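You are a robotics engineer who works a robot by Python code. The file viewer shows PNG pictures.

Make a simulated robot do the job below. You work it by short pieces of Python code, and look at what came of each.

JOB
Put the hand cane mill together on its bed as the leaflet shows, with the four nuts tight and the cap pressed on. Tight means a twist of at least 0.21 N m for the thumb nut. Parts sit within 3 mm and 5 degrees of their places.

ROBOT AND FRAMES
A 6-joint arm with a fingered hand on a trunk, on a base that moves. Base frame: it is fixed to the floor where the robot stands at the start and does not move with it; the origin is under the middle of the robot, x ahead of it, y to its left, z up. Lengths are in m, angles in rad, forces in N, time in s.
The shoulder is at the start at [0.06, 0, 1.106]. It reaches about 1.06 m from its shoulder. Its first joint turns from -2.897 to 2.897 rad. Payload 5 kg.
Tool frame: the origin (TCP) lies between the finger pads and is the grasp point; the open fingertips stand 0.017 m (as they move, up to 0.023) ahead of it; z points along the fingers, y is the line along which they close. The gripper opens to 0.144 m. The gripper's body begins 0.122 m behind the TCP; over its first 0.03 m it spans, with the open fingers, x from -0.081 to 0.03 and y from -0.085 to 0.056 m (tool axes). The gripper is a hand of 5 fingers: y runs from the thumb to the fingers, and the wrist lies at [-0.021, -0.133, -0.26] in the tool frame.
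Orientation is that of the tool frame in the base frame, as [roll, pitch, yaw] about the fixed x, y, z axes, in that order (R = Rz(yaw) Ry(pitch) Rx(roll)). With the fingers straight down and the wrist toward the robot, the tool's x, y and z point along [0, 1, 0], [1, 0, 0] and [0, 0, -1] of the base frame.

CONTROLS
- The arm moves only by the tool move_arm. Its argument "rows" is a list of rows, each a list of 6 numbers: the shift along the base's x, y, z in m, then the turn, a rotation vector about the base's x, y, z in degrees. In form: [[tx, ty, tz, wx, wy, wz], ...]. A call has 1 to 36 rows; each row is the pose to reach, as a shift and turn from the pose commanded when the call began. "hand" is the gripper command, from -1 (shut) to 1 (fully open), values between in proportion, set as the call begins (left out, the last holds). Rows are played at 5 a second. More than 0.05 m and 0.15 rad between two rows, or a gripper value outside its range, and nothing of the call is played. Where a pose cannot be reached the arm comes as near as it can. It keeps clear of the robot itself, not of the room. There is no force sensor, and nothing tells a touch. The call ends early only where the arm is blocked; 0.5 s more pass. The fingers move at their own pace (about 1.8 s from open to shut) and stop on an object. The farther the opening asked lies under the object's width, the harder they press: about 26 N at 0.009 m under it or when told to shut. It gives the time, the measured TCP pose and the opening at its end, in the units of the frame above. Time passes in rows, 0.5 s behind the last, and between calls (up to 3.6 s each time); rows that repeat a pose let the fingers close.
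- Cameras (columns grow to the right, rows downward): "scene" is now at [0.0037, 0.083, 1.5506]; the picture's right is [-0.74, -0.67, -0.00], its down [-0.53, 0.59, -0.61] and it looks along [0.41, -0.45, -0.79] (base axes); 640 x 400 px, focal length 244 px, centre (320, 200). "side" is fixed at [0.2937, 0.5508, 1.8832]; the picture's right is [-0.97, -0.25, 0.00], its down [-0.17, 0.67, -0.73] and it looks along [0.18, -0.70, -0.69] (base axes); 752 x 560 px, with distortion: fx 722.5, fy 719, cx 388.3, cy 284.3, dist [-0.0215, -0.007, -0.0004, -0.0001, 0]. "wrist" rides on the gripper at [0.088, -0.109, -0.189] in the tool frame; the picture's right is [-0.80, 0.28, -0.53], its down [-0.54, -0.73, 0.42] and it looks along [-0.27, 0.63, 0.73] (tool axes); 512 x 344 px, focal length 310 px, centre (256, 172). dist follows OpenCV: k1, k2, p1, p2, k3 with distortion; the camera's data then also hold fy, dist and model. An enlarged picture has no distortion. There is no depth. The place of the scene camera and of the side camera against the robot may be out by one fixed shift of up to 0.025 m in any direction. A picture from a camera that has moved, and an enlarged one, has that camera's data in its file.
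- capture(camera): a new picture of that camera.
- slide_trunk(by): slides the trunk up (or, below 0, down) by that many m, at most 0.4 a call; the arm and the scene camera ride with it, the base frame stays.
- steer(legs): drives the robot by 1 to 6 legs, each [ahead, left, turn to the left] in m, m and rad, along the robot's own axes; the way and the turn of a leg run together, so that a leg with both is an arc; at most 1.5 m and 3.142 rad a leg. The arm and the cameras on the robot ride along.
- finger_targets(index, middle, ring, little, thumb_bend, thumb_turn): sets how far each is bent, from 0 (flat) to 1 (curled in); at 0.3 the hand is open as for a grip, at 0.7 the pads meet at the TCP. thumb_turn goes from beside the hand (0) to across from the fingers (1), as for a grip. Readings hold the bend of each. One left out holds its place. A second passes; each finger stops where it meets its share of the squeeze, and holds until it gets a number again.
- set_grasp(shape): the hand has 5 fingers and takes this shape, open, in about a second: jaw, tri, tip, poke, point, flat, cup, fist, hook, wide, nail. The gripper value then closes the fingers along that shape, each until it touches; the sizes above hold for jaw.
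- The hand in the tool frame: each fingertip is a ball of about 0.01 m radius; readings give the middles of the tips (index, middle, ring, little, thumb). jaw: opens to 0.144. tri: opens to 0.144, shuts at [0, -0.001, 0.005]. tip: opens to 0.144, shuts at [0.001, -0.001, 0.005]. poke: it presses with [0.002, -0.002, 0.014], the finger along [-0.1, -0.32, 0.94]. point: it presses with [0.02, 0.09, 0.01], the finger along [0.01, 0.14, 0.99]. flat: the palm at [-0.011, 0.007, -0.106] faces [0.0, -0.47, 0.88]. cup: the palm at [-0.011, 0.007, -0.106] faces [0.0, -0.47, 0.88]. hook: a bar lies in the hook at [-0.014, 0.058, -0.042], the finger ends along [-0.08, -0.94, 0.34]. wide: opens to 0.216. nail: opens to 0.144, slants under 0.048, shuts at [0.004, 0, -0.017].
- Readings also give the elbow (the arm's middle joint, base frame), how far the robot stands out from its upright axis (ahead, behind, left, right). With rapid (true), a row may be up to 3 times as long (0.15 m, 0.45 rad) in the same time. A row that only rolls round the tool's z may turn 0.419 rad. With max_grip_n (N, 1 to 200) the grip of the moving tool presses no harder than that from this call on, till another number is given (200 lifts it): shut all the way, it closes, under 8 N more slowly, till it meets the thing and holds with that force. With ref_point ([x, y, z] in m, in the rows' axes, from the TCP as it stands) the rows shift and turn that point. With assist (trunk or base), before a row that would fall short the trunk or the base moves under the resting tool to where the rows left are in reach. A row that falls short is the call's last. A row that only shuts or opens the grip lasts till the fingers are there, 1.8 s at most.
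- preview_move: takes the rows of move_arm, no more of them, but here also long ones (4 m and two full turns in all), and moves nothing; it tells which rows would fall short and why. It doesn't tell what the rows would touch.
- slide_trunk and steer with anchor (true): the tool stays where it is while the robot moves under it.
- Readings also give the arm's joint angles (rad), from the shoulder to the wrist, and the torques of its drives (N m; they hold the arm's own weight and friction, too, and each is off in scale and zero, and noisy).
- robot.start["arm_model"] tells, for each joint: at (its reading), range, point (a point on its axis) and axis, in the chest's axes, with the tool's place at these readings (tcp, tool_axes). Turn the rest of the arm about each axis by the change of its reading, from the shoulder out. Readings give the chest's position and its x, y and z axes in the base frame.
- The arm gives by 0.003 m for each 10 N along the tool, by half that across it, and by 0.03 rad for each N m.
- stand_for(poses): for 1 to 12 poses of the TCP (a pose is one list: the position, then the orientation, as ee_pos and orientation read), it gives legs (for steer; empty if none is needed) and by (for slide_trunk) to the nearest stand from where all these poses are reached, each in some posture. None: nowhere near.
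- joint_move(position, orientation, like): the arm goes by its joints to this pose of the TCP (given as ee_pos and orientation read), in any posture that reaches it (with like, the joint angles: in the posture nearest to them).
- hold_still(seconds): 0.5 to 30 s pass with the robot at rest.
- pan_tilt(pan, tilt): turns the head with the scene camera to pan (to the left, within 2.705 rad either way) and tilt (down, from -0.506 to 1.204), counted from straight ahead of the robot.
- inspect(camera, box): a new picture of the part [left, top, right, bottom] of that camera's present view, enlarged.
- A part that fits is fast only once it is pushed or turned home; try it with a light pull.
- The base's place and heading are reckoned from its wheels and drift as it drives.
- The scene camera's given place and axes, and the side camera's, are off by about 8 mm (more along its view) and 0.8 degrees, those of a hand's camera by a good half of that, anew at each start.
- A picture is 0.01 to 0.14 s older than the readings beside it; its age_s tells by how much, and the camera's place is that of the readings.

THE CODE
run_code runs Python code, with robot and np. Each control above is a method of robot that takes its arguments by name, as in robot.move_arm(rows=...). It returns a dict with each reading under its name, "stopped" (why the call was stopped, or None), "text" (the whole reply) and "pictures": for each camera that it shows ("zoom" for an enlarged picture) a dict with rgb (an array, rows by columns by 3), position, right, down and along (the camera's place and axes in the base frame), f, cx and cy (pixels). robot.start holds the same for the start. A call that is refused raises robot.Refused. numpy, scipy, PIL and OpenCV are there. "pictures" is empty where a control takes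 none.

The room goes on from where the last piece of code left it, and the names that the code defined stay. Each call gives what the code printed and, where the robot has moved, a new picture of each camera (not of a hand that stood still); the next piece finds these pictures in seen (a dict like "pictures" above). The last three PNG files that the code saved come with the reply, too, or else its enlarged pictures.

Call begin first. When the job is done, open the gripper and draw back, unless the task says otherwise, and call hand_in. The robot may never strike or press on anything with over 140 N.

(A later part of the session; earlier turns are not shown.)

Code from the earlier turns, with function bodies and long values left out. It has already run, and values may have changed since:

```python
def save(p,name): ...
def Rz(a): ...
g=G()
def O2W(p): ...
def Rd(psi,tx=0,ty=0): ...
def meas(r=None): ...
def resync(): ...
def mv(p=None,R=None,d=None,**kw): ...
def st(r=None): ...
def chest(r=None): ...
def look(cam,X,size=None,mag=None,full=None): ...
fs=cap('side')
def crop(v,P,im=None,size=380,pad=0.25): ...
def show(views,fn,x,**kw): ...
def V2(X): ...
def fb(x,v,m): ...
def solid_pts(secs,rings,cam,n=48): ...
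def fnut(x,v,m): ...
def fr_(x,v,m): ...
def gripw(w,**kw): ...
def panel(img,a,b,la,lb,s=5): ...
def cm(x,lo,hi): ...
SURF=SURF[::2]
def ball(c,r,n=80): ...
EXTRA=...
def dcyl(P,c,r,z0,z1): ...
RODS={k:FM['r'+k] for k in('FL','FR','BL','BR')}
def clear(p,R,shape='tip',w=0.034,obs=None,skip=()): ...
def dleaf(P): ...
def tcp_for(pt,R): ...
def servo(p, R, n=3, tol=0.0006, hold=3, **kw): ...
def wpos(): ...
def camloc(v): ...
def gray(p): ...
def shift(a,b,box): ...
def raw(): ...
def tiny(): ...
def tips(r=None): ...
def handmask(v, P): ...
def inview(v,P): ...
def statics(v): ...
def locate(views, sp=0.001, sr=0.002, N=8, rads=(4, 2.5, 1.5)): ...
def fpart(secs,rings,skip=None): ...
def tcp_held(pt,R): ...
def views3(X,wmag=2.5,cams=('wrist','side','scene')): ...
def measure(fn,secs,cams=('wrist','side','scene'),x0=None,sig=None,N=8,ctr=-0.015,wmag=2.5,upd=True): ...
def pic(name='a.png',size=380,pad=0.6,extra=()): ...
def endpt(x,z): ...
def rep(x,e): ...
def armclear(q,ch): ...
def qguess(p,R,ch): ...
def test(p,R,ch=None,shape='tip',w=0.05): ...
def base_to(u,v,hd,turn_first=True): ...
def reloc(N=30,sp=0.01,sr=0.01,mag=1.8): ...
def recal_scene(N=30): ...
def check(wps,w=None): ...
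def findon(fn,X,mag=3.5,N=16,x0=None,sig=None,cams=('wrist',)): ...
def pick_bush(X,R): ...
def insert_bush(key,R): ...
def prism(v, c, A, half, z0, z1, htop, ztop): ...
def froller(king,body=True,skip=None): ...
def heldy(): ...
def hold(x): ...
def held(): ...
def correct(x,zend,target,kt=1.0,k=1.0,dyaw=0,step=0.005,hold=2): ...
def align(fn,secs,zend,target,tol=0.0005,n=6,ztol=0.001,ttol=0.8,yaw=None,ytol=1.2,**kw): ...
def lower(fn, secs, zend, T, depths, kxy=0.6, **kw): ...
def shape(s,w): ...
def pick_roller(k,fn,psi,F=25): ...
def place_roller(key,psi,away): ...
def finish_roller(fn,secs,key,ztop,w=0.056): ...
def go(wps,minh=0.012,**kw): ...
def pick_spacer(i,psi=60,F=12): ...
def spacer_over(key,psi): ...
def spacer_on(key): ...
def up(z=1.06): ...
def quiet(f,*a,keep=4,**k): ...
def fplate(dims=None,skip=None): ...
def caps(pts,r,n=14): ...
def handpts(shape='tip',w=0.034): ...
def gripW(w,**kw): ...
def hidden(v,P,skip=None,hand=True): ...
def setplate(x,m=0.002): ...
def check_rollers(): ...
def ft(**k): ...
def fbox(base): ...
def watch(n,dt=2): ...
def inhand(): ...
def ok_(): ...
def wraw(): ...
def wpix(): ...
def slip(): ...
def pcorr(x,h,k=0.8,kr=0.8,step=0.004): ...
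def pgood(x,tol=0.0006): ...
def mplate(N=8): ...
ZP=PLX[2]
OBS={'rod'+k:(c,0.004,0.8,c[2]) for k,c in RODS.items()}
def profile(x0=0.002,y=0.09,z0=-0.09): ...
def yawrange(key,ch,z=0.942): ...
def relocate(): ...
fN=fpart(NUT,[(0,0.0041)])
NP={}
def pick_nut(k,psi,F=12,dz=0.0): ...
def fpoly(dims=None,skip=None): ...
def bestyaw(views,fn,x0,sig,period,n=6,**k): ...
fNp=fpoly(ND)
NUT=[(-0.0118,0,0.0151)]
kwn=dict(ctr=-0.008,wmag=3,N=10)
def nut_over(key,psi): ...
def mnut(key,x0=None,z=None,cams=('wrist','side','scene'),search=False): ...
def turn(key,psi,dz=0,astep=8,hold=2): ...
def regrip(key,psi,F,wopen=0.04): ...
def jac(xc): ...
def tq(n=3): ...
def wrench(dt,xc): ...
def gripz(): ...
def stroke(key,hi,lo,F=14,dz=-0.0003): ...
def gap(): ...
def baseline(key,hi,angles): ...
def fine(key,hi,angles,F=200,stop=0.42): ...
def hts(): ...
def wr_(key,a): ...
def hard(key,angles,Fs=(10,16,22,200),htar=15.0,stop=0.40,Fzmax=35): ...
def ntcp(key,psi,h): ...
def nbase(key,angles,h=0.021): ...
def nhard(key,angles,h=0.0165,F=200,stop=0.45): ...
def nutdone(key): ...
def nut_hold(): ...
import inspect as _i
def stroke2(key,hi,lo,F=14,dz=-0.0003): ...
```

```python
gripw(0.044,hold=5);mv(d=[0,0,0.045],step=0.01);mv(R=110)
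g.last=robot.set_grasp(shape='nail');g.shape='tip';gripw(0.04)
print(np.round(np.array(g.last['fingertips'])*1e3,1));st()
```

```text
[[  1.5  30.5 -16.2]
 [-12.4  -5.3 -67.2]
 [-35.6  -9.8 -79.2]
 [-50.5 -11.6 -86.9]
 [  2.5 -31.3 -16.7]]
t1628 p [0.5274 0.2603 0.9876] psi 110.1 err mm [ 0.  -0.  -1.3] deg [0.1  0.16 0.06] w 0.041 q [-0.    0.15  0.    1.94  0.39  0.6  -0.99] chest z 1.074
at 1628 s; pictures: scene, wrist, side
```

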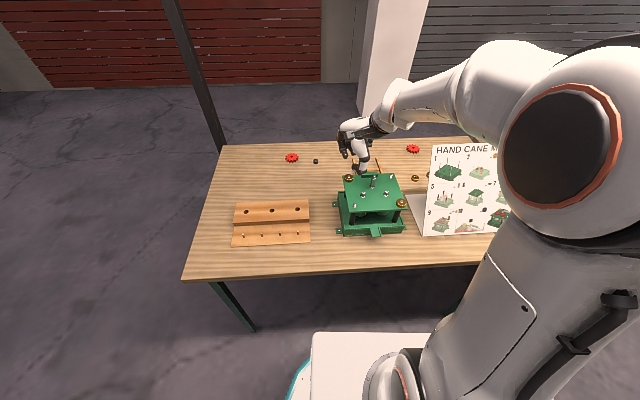

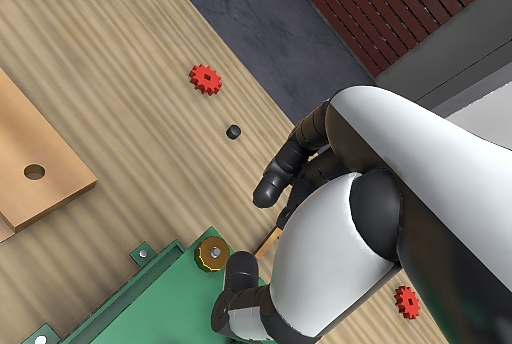

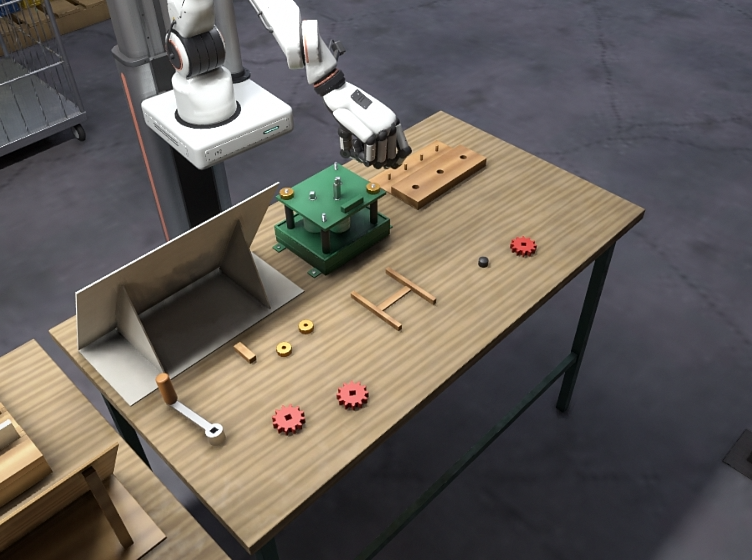

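```python
def nailpts():
    P=SURF;keep=(P[:,2]<-0.028)
    A=caps([[0.0015,0.0305,-0.016],[0.005,0.05,-0.018],[0.012,0.064,-0.04],[0.018,0.05,-0.1]],0.011)
    B=caps([[0.0025,-0.031,-0.0167],[0.003,-0.060,-0.019],[0.006,-0.062,-0.06],[0.01,-0.04,-0.115]],0.013)
    return np.vstack([P[keep],A,B,EXTRA])
NPTS=nailpts()
def nclear(key,psi,h=0.0165):
    P=NPTS@Rd(psi).T+ntcp(key,psi,h);d={k:dcyl(P,*o) for k,o in OBS.items() if k not in ('rod'+key,'nut'+key)};d['leaf']=dleaf(P)
    k=min(d,key=d.get);return '%.3f %s'%(d[k],k)
for psi in range(160,-101,-10): print(psi,[nclear(k,psi) for k in ('BL','FL','BR','FR')])
```

```text
160 ['0.001 shaftK', '0.026 shaftL', '-0.006 lug4', '0.012 shaftR']
150 ['0.000 shaftK', '0.025 shaftL', '-0.002 lug4', '0.004 shaftR']
140 ['0.005 shaftK', '0.024 shaftL', '0.004 leaf', '-0.003 shaftR']
130 ['0.010 shaftL', '0.023 shaftK', '0.005 leaf', '-0.005 shaftR']
120 ['0.004 shaftL', '0.020 shaftK', '0.010 leaf', '-0.005 shaftR']
110 ['0.004 shaftL', '0.019 shaftL', '0.009 leaf', '-0.001 shaftR']
100 ['0.009 shaftL', '0.016 shaftL', '0.012 leaf', '0.006 shaftR']
90 ['0.017 shaftL', '0.015 shaftL', '0.014 leaf', '0.015 shaftR']
80 ['0.014 shaftK', '0.009 shaftL', '0.009 shaftR', '0.023 shaftR']
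70 ['0.009 shaftK', '0.001 shaftL', '0.004 shaftR', '0.030 shaftR']
60 ['0.006 shaftK', '-0.004 shaftL', '0.005 shaftR', '0.036 shaftR']
50 ['0.001 shaftK', '-0.006 shaftL', '0.009 shaftR', '0.041 leaf']
40 ['0.001 shaftK', '-0.003 shaftL', '0.003 shaftK', '0.038 leaf']
30 ['0.000 lug0', '0.001 shaftL', '0.000 shaftK', '0.032 leaf']
20 ['-0.006 lug0', '0.010 shaftL', '0.003 shaftK', '0.028 leaf']
10 ['-0.006 lug0', '0.019 shaftL', '-0.001 lug4', '0.029 leaf']
0 ['-0.006 lug0', '0.026 shaftL', '-0.006 lug4', '0.025 shaftR']
-10 ['-0.001 lug0', '0.033 shaftL', '-0.007 lug4', '0.018 shaftR']
-20 ['0.007 shaftK', '0.038 shaftL', '-0.006 lug4', '0.010 shaftR']
-30 ['-0.001 shaftK', '0.044 shaftL', '-0.002 lug4', '0.002 shaftR']
-40 ['-0.001 shaftK', '0.043 shaftL', '0.005 lug4', '-0.005 shaftR']
-50 ['0.006 shaftK', '0.039 shaftL', '0.010 shaftK', '-0.005 shaftR']
-60 ['0.013 shaftL', '0.033 shaftL', '0.007 shaftK', '-0.006 shaftR']
-70 ['0.011 shaftL', '0.028 shaftL', '0.001 shaftK', '-0.002 shaftR']
-80 ['0.014 shaftL', '0.022 shaftL', '0.001 shaftK', '0.005 shaftR']
-90 ['0.019 shaftL', '0.015 shaftL', '0.004 shaftK', '0.013 shaftR']
-100 ['0.027 shaftL', '0.006 shaftL', '0.002 shaftK', '0.020 shaftR']
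at 1628 s; pictures: none, as the robot has not moved
```

```python
ang=[108,100,92,84,76,68]
g.off=g.OFF[('BL',142)].copy()*[1,1,0]
servo(ntcp('BL',106,0.04),Rd(106),n=1,step=0.01)
def nbase(key,angles,h=0.021,lead=4):
    for i,a in enumerate(angles):
        if i==0: servo(ntcp(key,a+lead,h),Rd(a+lead),n=1,step=0.008)
        turn(key,a,astep=4);g.TQ0[(key,a)]=tq(4)
nbase('BL',ang);turn('BL',108,astep=6)
M_=nhard('BL',ang)
a=look('side',RODS['BL'],mag=5,full=fs);b=look('wrist',RODS['BL'],mag=3)
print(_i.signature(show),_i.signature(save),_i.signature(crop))
```

```text
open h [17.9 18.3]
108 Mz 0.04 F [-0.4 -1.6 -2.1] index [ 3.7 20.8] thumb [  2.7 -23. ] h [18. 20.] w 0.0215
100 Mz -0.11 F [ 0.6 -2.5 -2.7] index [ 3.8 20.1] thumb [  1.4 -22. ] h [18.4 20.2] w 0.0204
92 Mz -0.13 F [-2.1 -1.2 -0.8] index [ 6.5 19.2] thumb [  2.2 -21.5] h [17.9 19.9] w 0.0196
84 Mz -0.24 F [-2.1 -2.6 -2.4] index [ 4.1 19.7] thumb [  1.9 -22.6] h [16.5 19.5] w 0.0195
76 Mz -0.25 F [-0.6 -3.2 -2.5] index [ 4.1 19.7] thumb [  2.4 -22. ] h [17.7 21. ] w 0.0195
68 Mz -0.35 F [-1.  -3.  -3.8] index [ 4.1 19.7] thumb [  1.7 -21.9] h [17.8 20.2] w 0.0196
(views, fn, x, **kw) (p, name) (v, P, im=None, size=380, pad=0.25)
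at 1668 s; pictures: scene, wrist, side, 2772_zoom.png, 2774_zoom.png
```

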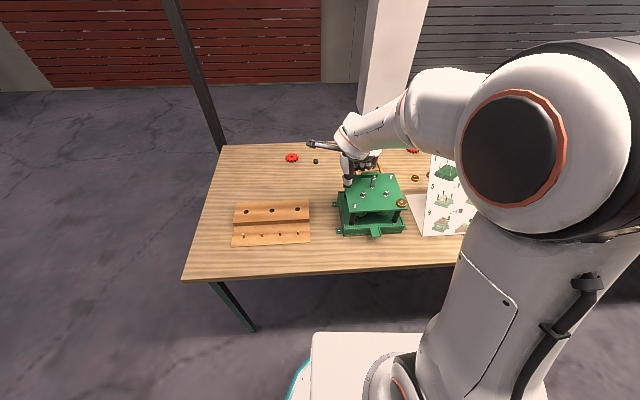

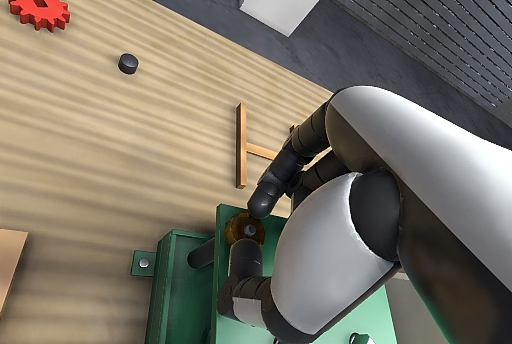

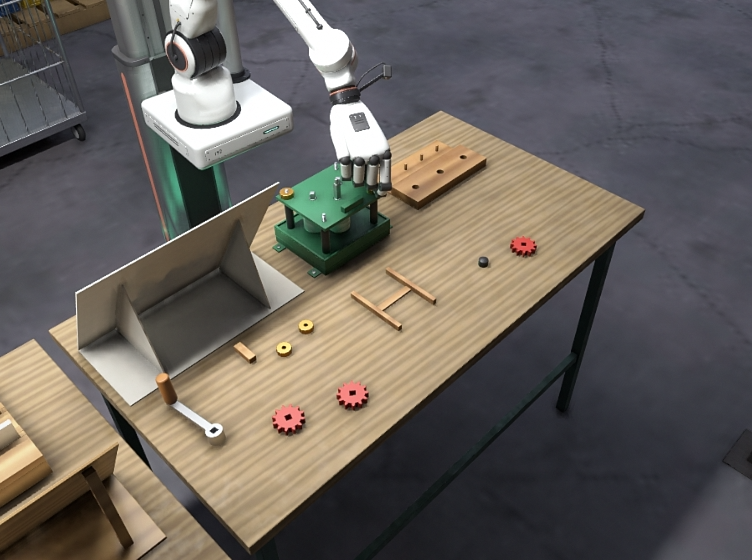

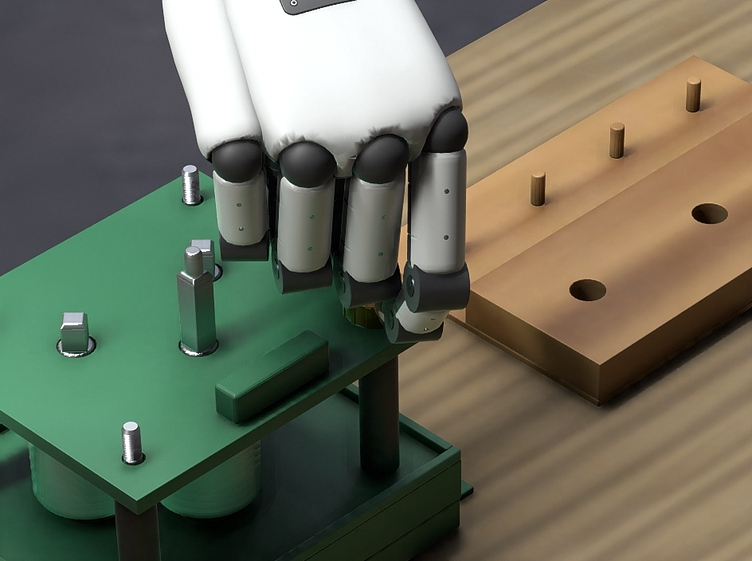

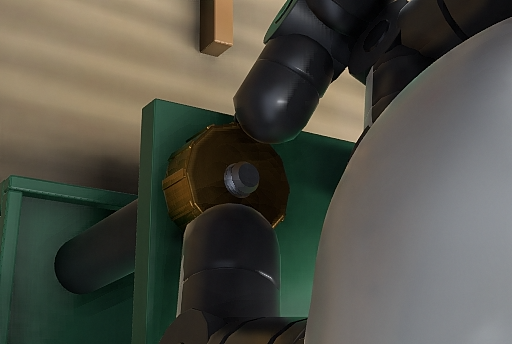

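```python
gripw(0.04,hold=5);mv(d=[0,0,0.003],hold=0);turn('BL',108,astep=6)
M_=nhard('BL',ang[:4],stop=0.38)
gripw(0.042,hold=5);mv(d=[0,0,0.03],step=0.008,hold=1);mv(d=[0,0,0.03],R=130)
mnut('BL');pic()
```

```text
open h [14.3 15.4]
108 Mz 0.05 F [-4.  -1.8 -2. ] index [ 5.6 18.4] thumb [  3.8 -22.9] h [15.5 17.6] w 0.0191
100 Mz -0.22 F [-2.3  1.8 -2. ] index [ 6.  18.8] thumb [  1.5 -22.5] h [15.2 17.9] w 0.0187
92 Mz -0.40 F [-4.6  0.4 -1. ] index [ 6.  18.8] thumb [  1.5 -22.5] h [14.7 17.8] w 0.0196
BL gap 0.02 mm, yaw 20.8, in hand 10.5 psi 130.3 ['si', 'sc'] [0.82, 0.87, 0.9] w 0.0414
at 1690 s; pictures: scene, wrist, side, a.png
```

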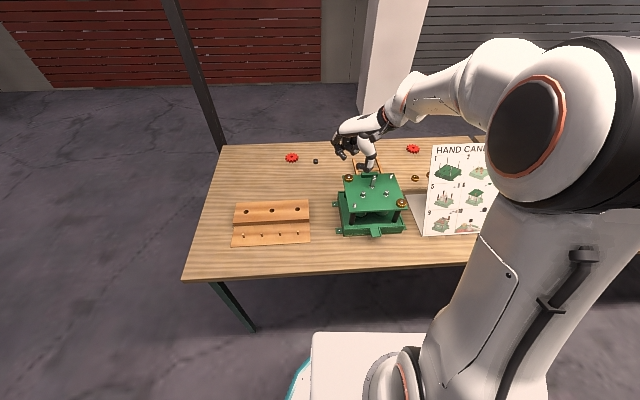

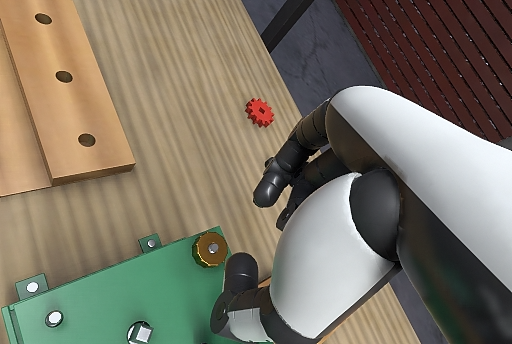

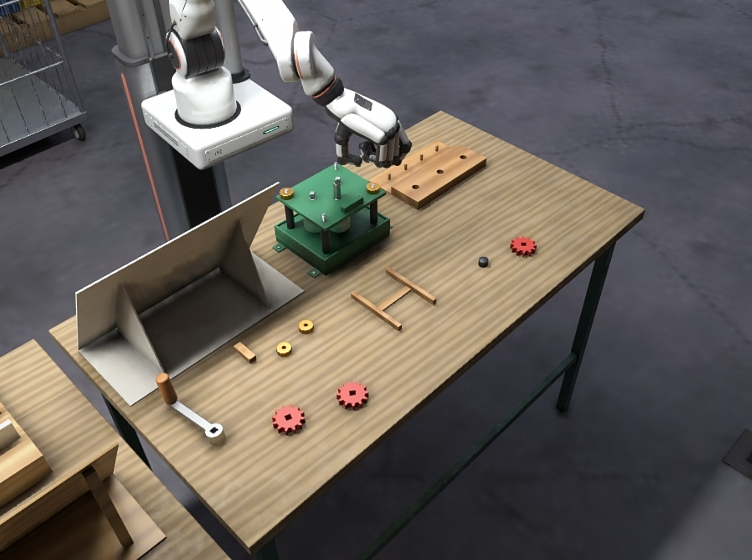

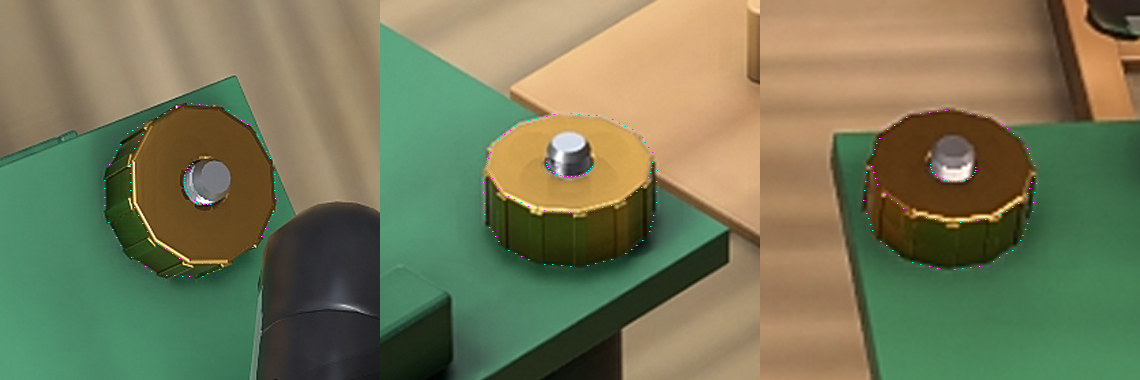

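```python
nutdone('BL');up(1.05);shape('tri',0.044)
import types
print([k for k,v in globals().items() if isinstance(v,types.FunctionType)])
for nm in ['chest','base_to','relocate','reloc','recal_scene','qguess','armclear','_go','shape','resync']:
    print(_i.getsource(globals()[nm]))
```

```text
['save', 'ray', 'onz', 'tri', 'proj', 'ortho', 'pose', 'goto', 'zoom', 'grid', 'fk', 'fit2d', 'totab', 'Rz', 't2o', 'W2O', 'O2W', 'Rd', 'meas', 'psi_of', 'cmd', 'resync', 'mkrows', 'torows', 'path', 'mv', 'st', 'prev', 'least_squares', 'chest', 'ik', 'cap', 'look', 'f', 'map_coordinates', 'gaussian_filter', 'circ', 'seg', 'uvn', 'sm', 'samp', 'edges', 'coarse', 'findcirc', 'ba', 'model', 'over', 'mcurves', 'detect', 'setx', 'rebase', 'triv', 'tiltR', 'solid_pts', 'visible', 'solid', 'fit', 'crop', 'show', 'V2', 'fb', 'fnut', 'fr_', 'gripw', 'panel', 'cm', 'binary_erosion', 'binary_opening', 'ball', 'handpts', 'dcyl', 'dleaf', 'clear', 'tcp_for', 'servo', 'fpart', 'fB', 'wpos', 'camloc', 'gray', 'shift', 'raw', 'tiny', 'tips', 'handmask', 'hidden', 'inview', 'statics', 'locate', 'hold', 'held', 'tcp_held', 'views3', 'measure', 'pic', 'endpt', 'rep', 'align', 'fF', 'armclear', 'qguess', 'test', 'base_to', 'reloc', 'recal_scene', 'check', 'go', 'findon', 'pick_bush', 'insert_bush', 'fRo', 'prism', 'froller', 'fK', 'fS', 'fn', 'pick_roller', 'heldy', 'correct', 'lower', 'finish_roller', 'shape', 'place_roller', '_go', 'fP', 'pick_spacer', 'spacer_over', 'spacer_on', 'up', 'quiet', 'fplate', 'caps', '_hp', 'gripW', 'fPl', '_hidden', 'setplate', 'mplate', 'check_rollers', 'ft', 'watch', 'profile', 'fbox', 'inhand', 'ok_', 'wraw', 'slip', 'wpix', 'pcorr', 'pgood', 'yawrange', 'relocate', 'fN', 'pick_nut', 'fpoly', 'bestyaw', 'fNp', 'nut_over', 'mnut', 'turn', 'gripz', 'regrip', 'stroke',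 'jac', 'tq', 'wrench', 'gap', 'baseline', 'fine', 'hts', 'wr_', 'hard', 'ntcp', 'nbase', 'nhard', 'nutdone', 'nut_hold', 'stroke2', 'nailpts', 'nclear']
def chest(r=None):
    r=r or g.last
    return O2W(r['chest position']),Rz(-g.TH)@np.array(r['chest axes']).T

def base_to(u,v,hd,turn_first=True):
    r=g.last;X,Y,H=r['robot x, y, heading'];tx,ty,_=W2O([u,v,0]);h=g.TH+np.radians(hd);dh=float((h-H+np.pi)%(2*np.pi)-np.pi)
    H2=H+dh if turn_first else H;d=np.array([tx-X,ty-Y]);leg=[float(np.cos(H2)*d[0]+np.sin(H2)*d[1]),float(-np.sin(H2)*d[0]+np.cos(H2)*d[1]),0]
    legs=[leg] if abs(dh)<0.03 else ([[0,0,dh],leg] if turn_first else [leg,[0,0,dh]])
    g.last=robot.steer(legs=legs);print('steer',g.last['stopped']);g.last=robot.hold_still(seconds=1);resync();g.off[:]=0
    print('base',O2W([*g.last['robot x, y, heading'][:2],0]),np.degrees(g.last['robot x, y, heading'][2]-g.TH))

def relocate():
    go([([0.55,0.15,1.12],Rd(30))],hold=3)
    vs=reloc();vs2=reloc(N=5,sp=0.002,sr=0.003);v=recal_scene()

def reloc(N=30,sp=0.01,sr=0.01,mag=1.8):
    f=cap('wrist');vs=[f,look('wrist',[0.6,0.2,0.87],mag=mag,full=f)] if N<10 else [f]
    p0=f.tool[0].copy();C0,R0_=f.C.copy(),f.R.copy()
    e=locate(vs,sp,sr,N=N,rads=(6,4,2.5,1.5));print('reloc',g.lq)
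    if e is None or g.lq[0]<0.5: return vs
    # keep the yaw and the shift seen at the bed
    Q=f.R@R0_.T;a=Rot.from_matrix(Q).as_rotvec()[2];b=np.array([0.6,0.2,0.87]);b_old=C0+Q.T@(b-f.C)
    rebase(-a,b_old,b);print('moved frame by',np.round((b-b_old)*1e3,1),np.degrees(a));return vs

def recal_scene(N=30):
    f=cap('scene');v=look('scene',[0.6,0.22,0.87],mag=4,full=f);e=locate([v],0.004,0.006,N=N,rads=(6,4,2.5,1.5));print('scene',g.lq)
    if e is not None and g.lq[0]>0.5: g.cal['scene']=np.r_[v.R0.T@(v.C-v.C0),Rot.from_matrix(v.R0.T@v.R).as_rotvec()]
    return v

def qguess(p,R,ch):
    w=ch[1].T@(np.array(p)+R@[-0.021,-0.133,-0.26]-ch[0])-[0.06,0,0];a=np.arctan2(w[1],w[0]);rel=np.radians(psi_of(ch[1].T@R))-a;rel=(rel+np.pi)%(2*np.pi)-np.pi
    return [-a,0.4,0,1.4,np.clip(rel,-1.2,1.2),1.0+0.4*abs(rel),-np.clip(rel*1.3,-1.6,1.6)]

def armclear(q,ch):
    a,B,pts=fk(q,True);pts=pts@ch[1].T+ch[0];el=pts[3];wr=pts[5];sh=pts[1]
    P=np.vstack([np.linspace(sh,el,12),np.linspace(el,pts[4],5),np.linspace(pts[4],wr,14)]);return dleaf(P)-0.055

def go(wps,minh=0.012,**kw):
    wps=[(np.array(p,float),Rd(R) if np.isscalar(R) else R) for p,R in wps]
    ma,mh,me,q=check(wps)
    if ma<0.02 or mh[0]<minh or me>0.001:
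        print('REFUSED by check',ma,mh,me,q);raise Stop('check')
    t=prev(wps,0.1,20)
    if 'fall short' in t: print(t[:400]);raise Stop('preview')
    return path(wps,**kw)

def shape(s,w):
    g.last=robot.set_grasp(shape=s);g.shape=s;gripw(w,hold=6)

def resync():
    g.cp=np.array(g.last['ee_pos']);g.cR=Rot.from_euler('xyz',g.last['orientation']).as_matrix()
at 1695 s; pictures: scene, wrist, side
```

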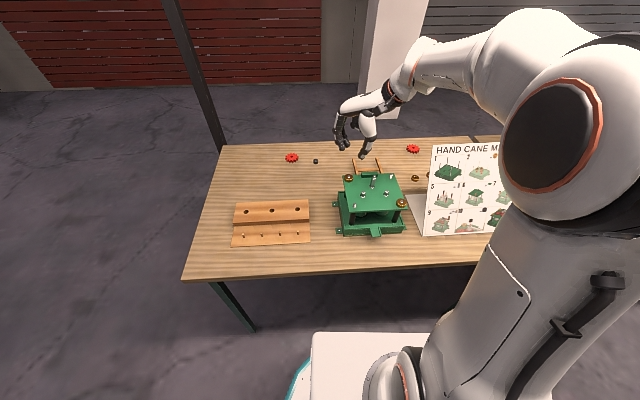

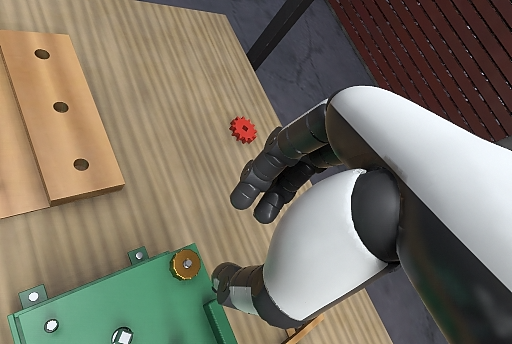

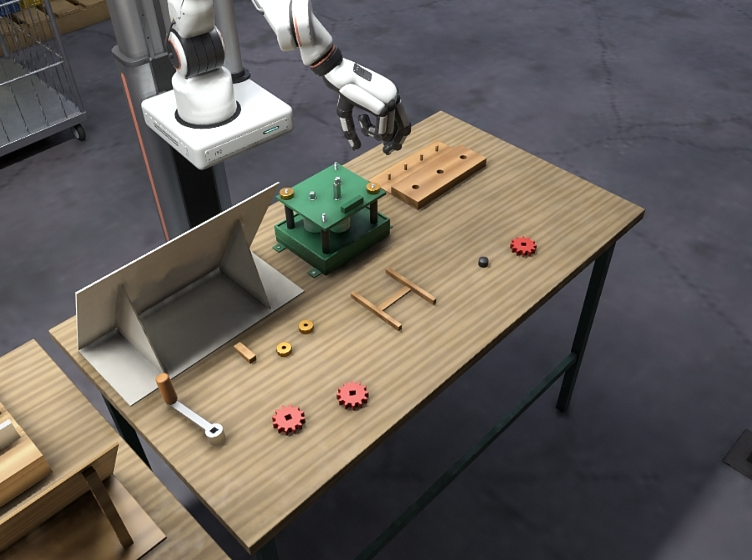

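```python
bx=O2W([*g.last['robot x, y, heading'][:2],0]);hd=g.last['robot x, y, heading'][2]-g.TH;cp_,cR_=chest()
rel=Rz(-hd)@(cp_-bx);relR=Rz(-hd)@cR_;print(bx,np.degrees(hd),rel,np.round(relR,2), [ (k,g.last[k]) for k in g.last if 'out' in k or 'stands' in k])
def chat(u,v,h,z): 
    Q=Rz(np.radians(h));return np.array([u,v,0])+Q@[rel[0],rel[1],z],Q@relR
for B in [(0.76,-0.27,85,1.165),(0.74,-0.33,85,1.165),(0.72,-0.36,85,1.15)]:
    ch=chat(*B);print(B)
    for key,ps in [('BR',(115,90,60,25)),('FL',(10,-20,-50,-80))]:
        for psi in ps:
            print('  ',key,psi,*test([*RODS[key][:2],ZP+0.0195],psi,ch,'tri',0.04)[:3])
    for nm,p,psi in [('nutC',[*NP['C'][:2],0.816],10),('nutD',[*NP['D'][:2],0.816],0),('gB',[0.883,0.562,0.816],50),('gC',[1.0,0.519,0.816],50),('hub',[1.111,0.453,0.82],20)]:
        print('  ',nm,psi,*test(p,psi,ch,'tri',0.05))
```

```text
[ 0.553  -0.3812 -0.0006] 85.28950394443132 [-0.0022  0.0022  1.074 ] [[ 1.  0.  0.]
 [-0.  1.  0.]
 [-0. -0.  1.]] [("joints allow a turn about the tool's z of", [0.524, -1.222]), ('stands out', [0.725, 0.319, 0.319, 0.319])]
(0.76, -0.27, 85, 1.165)
   BR 115 [-0.13  0.13  0.    2.37  1.37  0.27 -1.83] 0.0 arm-leaf 0.119
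   BR 90 [-0.29  0.09  0.    2.42 -1.66  0.14  1.75] 0.0 arm-leaf 0.144
   BR 60 [-0.47  0.15  0.    2.34 -1.35  0.62  1.78] 0.0 arm-leaf 0.175
   BR 25 [-0.56  0.31  0.    2.11 -1.14  1.1   1.9 ] 0.0 arm-leaf 0.202
   FL 10 [-0.96  0.38  0.    2.02 -0.94  1.47  2.13] 0.0 arm-leaf 0.364
   FL -20 [-0.86  0.49  0.    1.84 -0.79  1.7   2.3 ] 0.0 arm-leaf 0.346
   FL -50 [-0.74  0.55  0.    1.74 -0.59  1.81  2.54] 0.0 arm-leaf 0.310
   FL -80 [-0.75  0.47  0.    1.86 -0.29  1.52 -3.  ] 0.087 arm-leaf 0.300
   nutC 10 [-0.2   0.77  0.    1.76 -1.21  0.96  2.  ] 0.0 arm-leaf 0.041 hand 0.049 leaf
   nutD 0 [-0.08  0.84  0.    1.62 -1.16  1.04  1.93] 0.0 arm-leaf 0.048 hand 0.069 leaf
   gB 50 [-0.01  1.03  0.    1.25 -1.02  0.54  1.21] 0.0 arm-leaf 0.087 hand 0.149 leaf
   gC 50 [ 0.18  0.97  0.    1.36 -1.    0.38  1.13] 0.0 arm-leaf 0.067 hand 0.106 leaf
   hub 20 [ 0.28  0.97  0.    1.34 -1.14  0.68  1.44] 0.0 arm-leaf 0.058 hand 0.090 leaf
(0.74, -0.33, 85, 1.165)
   BR 115 [-0.08  0.26  0.    2.19  1.16  0.32 -1.68] 0.0 arm-leaf 0.119
   BR 90 [-0.21  0.22  0.    2.25 -1.2   0.09  1.25] 0.0 arm-leaf 0.144
   BR 60 [-0.37  0.26  0.    2.18 -1.31  0.57  1.66] 0.0 arm-leaf 0.175
   BR 25 [-0.47  0.41  0.    1.96 -1.14  1.09  1.8 ] 0.0 arm-leaf 0.202
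   FL 10 [-0.84  0.44  0.    1.92 -0.99  1.45  2.04] 0.0 arm-leaf 0.364
   FL -20 [-0.76  0.56  0.    1.72 -0.85  1.73  2.2 ] 0.0 arm-leaf 0.348
   FL -50 [-0.65  0.64  0.    1.59 -0.68  1.89  2.43] 0.0 arm-leaf 0.311
   FL -80 [-0.68  0.54  0.    1.76 -0.35  1.53 -3.  ] 0.106 arm-leaf 0.308
   nutC 10 [-0.15  0.89  0.    1.53 -1.17  1.02  1.83] 0.0 arm-leaf 0.037 hand 0.049 leaf
   nutD 0 [-0.05  0.97  0.    1.36 -1.13  1.13  1.76] 0.0 arm-leaf 0.039 hand 0.069 leaf
   gB 50 [ 0.01  1.23  0.    0.87 -0.83  0.69  0.89] 0.0 arm-leaf 0.058 hand 0.149 leaf
   gC 50 [ 0.18  1.15  0.    1.02 -0.74  0.52  0.78] 0.0 arm-leaf 0.048 hand 0.106 leaf
   hub 20 [ 0.27  1.16  0.    0.99 -1.    0.81  1.19] 0.0 arm-leaf 0.041 hand 0.090 leaf
(0.72, -0.36, 85, 1.15)
   BR 115 [-0.03  0.29  0.    2.09  0.96  0.39 -1.54] 0.0 arm-leaf 0.119
   BR 90 [-0.16  0.25  0.    2.16 -0.44  0.11  0.43] 0.0 arm-leaf 0.144
   BR 60 [-0.31  0.29  0.    2.1  -1.21  0.56  1.51] 0.0 arm-leaf 0.175
   BR 25 [-0.41  0.43  0.    1.88 -1.13  1.1   1.71] 0.0 arm-leaf 0.202
   FL 10 [-0.77  0.43  0.    1.89 -1.01  1.47  1.97] 0.0 arm-leaf 0.364
   FL -20 [-0.7   0.57  0.    1.67 -0.9   1.77  2.12] 0.0 arm-leaf 0.348
   FL -50 [-0.6   0.66  0.    1.52 -0.75  1.96  2.35] 0.0 arm-leaf 0.311
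   FL -80 [-0.64  0.54  0.    1.73 -0.4   1.54 -3.  ] 0.12 arm-leaf 0.314
   nutC 10 [-0.12  0.92  0.    1.41 -1.14  1.06  1.72] 0.0 arm-leaf 0.035 hand 0.049 leaf
   nutD 0 [-0.02  1.02  0.    1.22 -1.11  1.19  1.64] 0.0 arm-leaf 0.031 hand 0.069 leaf
   gB 50 [ 0.03  1.37  0.    0.55 -0.74  0.84  0.66] 0.0 arm-leaf 0.028 hand 0.149 leaf
   gC 50 [ 0.2   1.26  0.    0.76 -0.63  0.65  0.57] 0.0 arm-leaf 0.030 hand 0.106 leaf
   hub 20 [ 0.29  1.28  0.    0.71 -0.92  0.94  0.99] 0.0 arm-leaf 0.023 hand 0.090 leaf
at 1695 s; pictures: none, as the robot has not moved
```

```python
go([([0.42,0.12,1.08],Rd(40))],hold=1)
g.last=robot.slide_trunk(by=float(1.165-chest()[0][2]));resync();st()
base_to(0.76,-0.27,85);st()
relocate();st();tiny()
```

```text
t1700 p [0.419  0.1193 1.1713] psi 40.3 err mm [0. 0. 0.] deg [0. 0. 0.] w 0.0445 q [-0.67 -0.1   0.    1.98 -1.12  1.49  1.24] chest z 1.1644
steer None
base [ 0.757  -0.2732 -0.0006] 85.91975751907523
t1703 p [0.6151 0.2295 1.1724] psi 41.0 err mm [0. 0. 0.] deg [0. 0. 0.] w 0.0445 q [-0.67 -0.1   0.    1.98 -1.12  1.49  1.24] chest z 1.163
reloc (0.81, 926, array([ 4.6,  1.6, -0.4, -2.9,  1.5,  1.2]))
moved frame by [ 4.2  0.9 -0.6] 0.0701138006706313
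reloc (0.79, 1850, array([ 0.1,  1.3,  0.5, -5.6,  0.5, -1. ]))
moved frame by [ 0.  -0.2  0.2] -0.05557008039247456
scene (0.91, 964, array([2.4, 0. , 0.7, 0.4, 2.1, 1.5]))
t1705 p [0.5524 0.1507 1.1189] psi 29.9 err mm [-1.8 -0.1 -0.7] deg [ 0.02 -0.03 -0.09] w 0.0445 q [-0.92 -0.02  0.    2.03 -1.13  1.68  1.58] chest z 1.163
at 1705 s; pictures: scene, wrist, side, t.png
```

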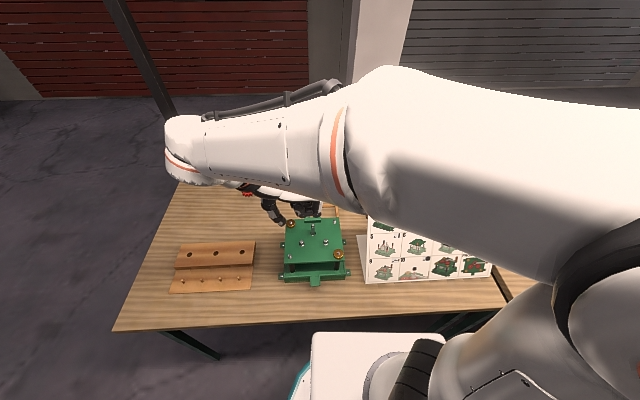

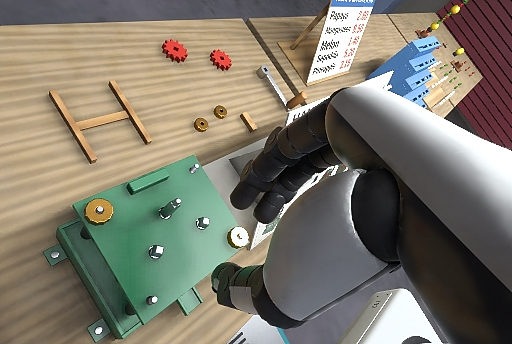

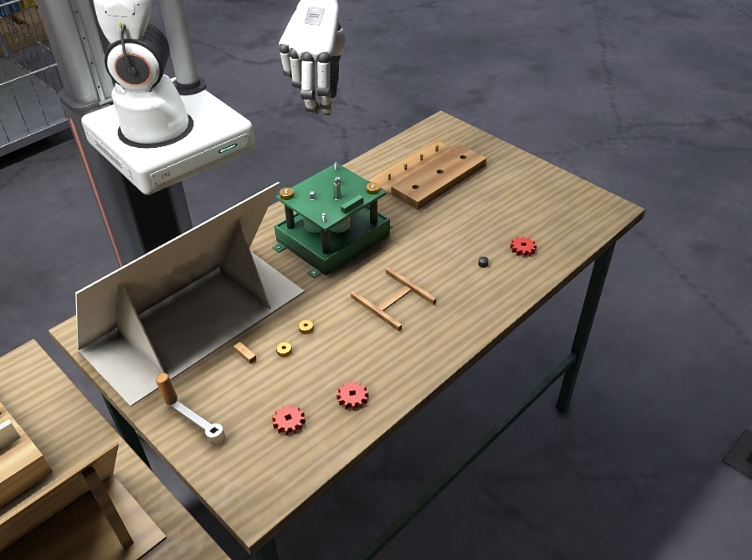

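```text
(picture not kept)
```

```python
g.hyaw=None
X=NP['C']
go([([0.58,0.32,1.08],Rd(20)),([0.72,0.43,1.02],Rd(10)),([0.80,0.41,0.93],Rd(10)),(tcp_for(X+[0,0,0.06],Rd(10)),Rd(10))],step=0.025,hold=2);st()
x=findon(fN,X); print(x[:3]-X,g.q)
```

```text
t1710 p [0.8325 0.3722 0.8744] psi 10.0 err mm [-0.3  0.4 -1.3] deg [-0.05 -0.04 -0.03] w 0.0445 q [-0.18  0.65  0.    1.78 -1.17  1.03  1.87] chest z 1.1637
[-0.003  -0.0006  0.    ] [0.47]
at 1710 s; pictures: scene, wrist, side, 2821_zoom.png
```

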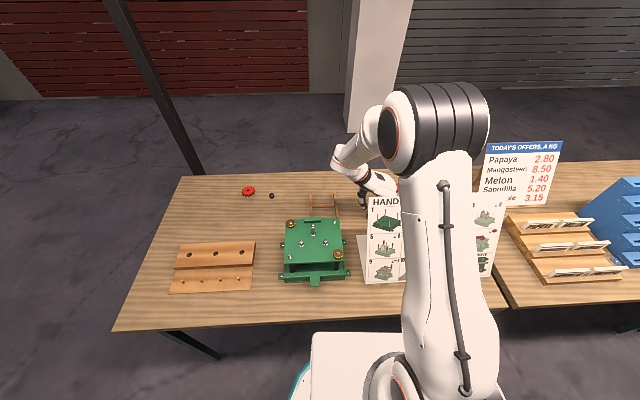

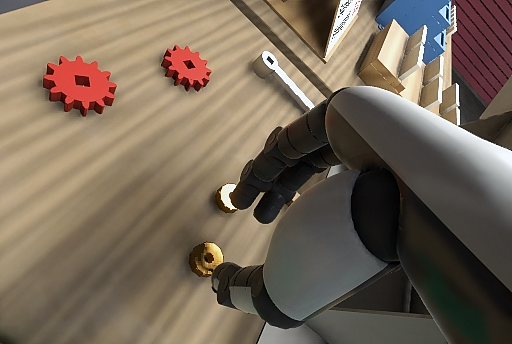

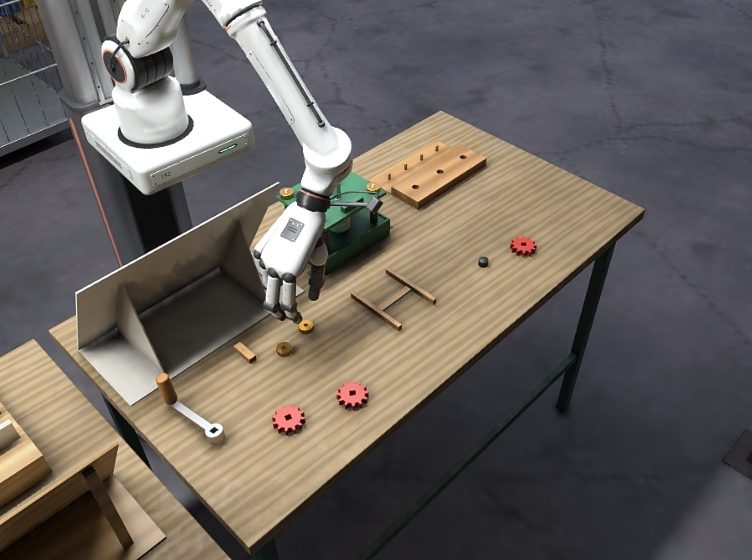

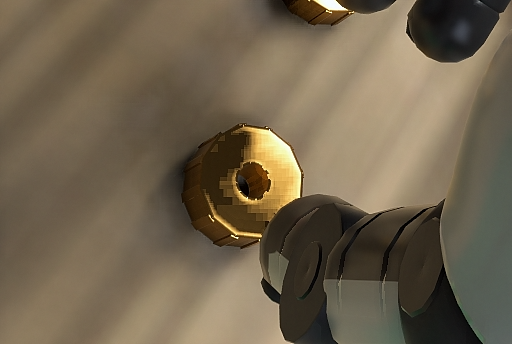

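```python
v1=g.vv[0]
p=tcp_for(X+[0,0.01,0.06],Rd(-35));print(test(p,-35,shape='tri',w=0.044))
go([(p,Rd(-35))],hold=3);v2=look('wrist',X,mag=3.5)
x=bestyaw([v1,v2],fNp,[*X,0,0,0],[.005,.005,.005,0,0,.1],30,rads=(8,5,3,2));print((x[:3]-X)*1e3,g.q);g.vv=g.use=[v1,v2];g.fn=fNp;g.x=x;pic()
```

```text
(array([-0.15,  0.9 ,  0.  ,  1.31, -1.  ,  1.67,  1.96]), np.float64(0.0), 'arm-leaf 0.128', 'hand 0.077 leaf')
[-1.5429 -1.2312 -1.1034] [0.54, 0.59]
at 1713 s; pictures: scene, wrist, side, a.png
```

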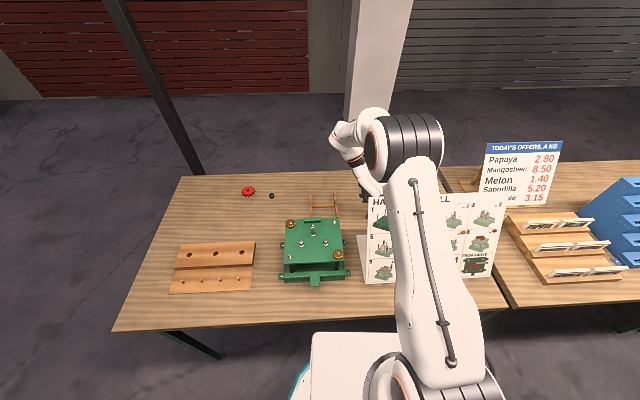

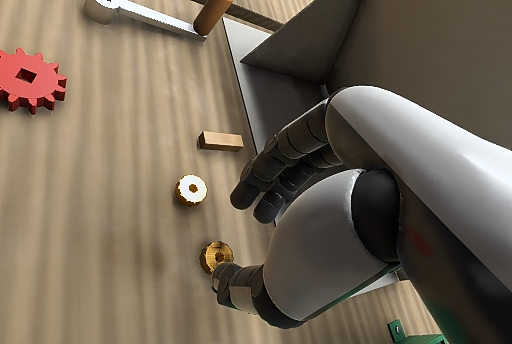

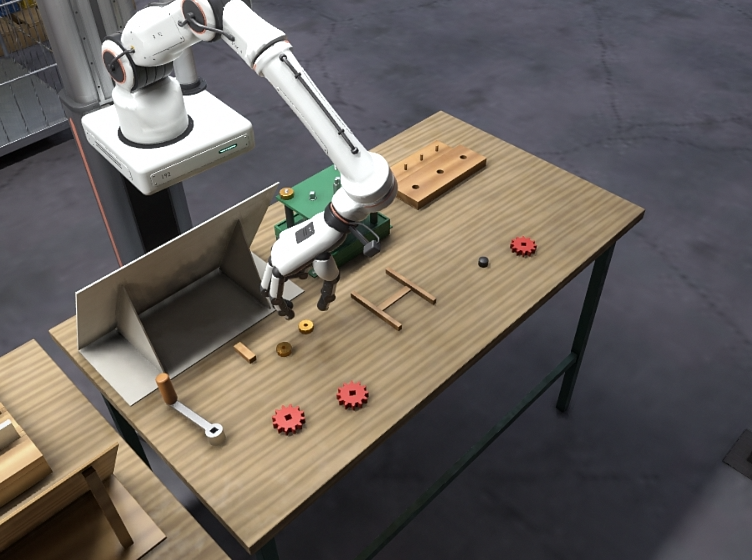

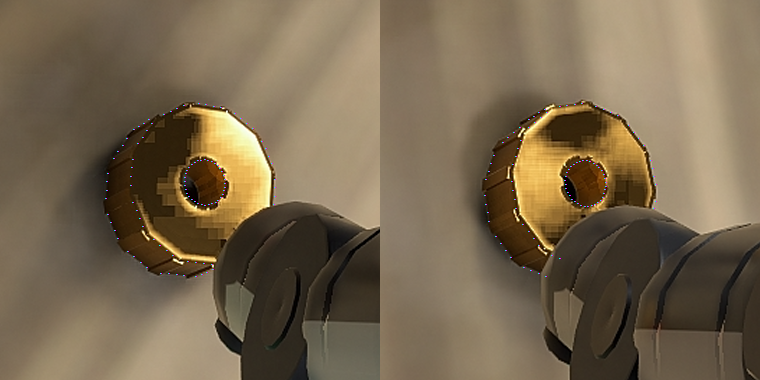

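```python
NP['C']=X+[-0.0015,-0.0012,-0.0006];X=NP['C']
print(test(tcp_for(X,Rd(-20)),-20,shape='tri',w=0.044))
go([(tcp_for(X+[0,0,0.05],Rd(-20)),Rd(-20))])
pick_nut('C',-20,dz=-0.0003);nut_hold();pic()
```

```text
(array([-0.17,  0.9 ,  0.  ,  1.49, -1.02,  1.36,  2.02]), np.float64(0.0), 'arm-leaf 0.079', 'hand 0.094 leaf')
found [0.0005 0.0011 0.    ] [0.42]
[-0.0001 -0.0005  0.0003]
[ 34.3   0.2  -0.8  27.9 -23.4   0.5 -29.8  10.9   2.4]
t1724 p [0.8314 0.3707 0.8165] psi -20.1 err mm [ 0.5  0.4 -1.2] deg [ 0.02 -0.11 -0.05] w 0.02 q [-0.18  0.9   0.    1.49 -1.02  1.36  2.02] chest z 1.1637
[ 22.3   6.8  -0.1  15.3 -18.1   0.3 -19.4   7.9   1.7]
held [0.8322 0.3679 0.826  0.0478 0.012 ] [0.61]
nut in hand [ 2.8 -0.  14.6] [0.54] 0.02
at 1725 s; pictures: scene, wrist, side, a.png
```

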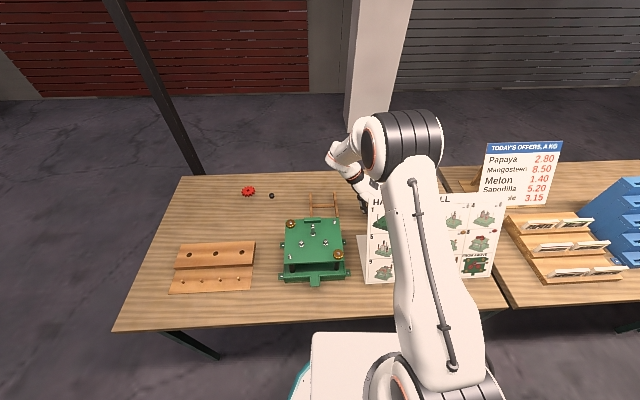

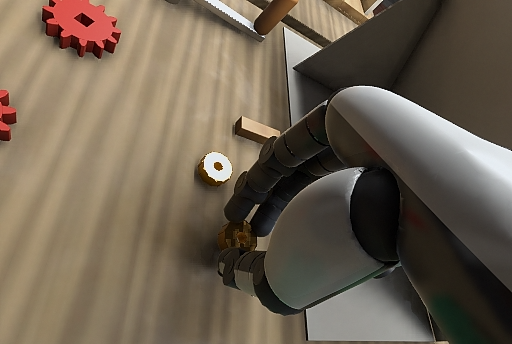

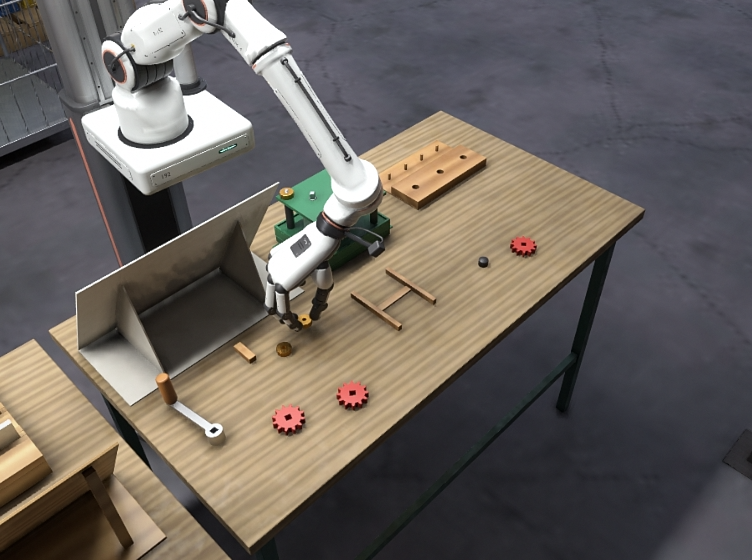

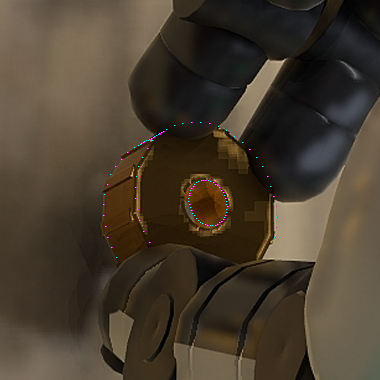

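```python
go([([0.82,0.40,0.93],Rd(-20)),([0.72,0.42,1.03],Rd(-15)),([0.58,0.30,1.05],Rd(-10))],step=0.02)
nut_over('FL',-10);pic()
```

```text
err mm [1.05 2.42 9.46] tilt [ 2.5 -1.1] ['wr', 'si'] [0.52, 0.87] w 0.0191
[(0.84, 68), (0.62, 467)]
at 1735 s; pictures: scene, wrist, side, a.png
```

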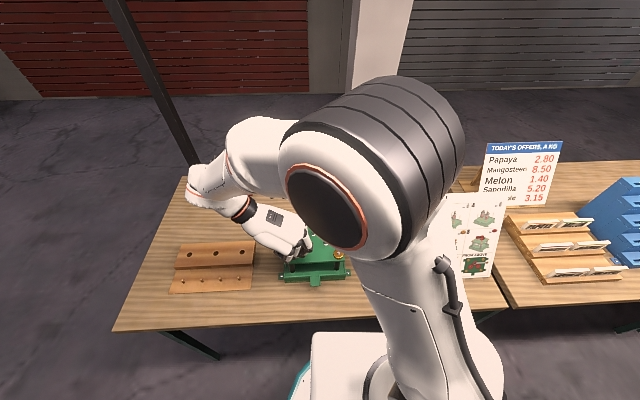

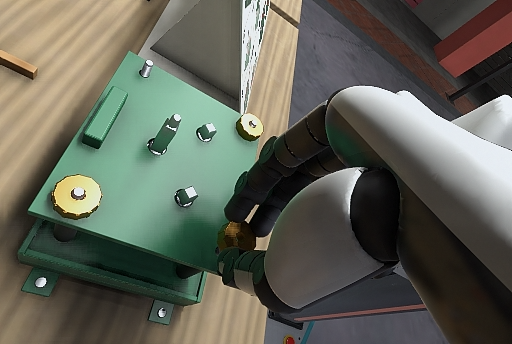

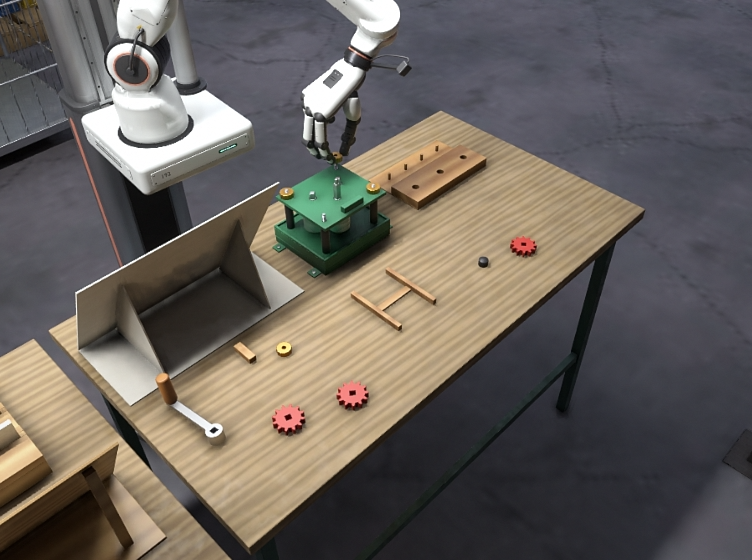

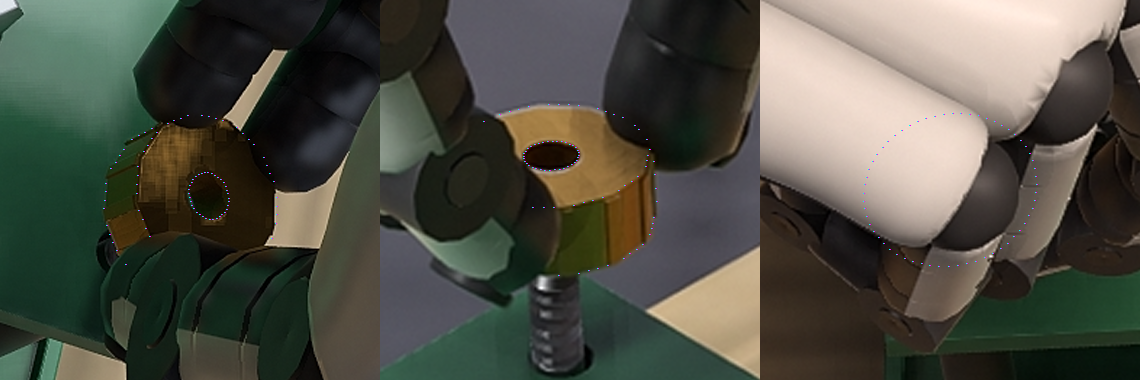

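```python
T=RODS['FL'];kw2=dict(kwn,cams=('wrist','side'))
x,e=align(fNp,NUT,-0.0118,T+[0,0,0.003],tol=0.0005,ttol=20,n=4,**kw2);print(g.lqs,np.degrees(x[3:]));pic()
```

```text
err mm [0.51 3.89 6.72] tilt [ 4.1 -0.7] ['wr', 'si'] [0.49, 0.49] w 0.0191
err mm [ 2.33 -1.09  0.69] tilt [ 1.8 -1.4] ['si'] [0.91] w 0.0178
err mm [-1.35 -1.49 -1.44] tilt [ 1.2 -0.7] ['si'] [0.87] w 0.0179
err mm [0.04 0.67 0.95] tilt [2.9 0.4] ['wr', 'si'] [0.47, 0.61] w 0.0179
err mm [ 0.58 -0.3   0.41] tilt [ 2.2 -0.9] ['si'] [0.8] w 0.018
[(0.82, 57)] [ 2.1936 -0.9327 24.7791]
at 1738 s; pictures: scene, wrist, side, a.png
```

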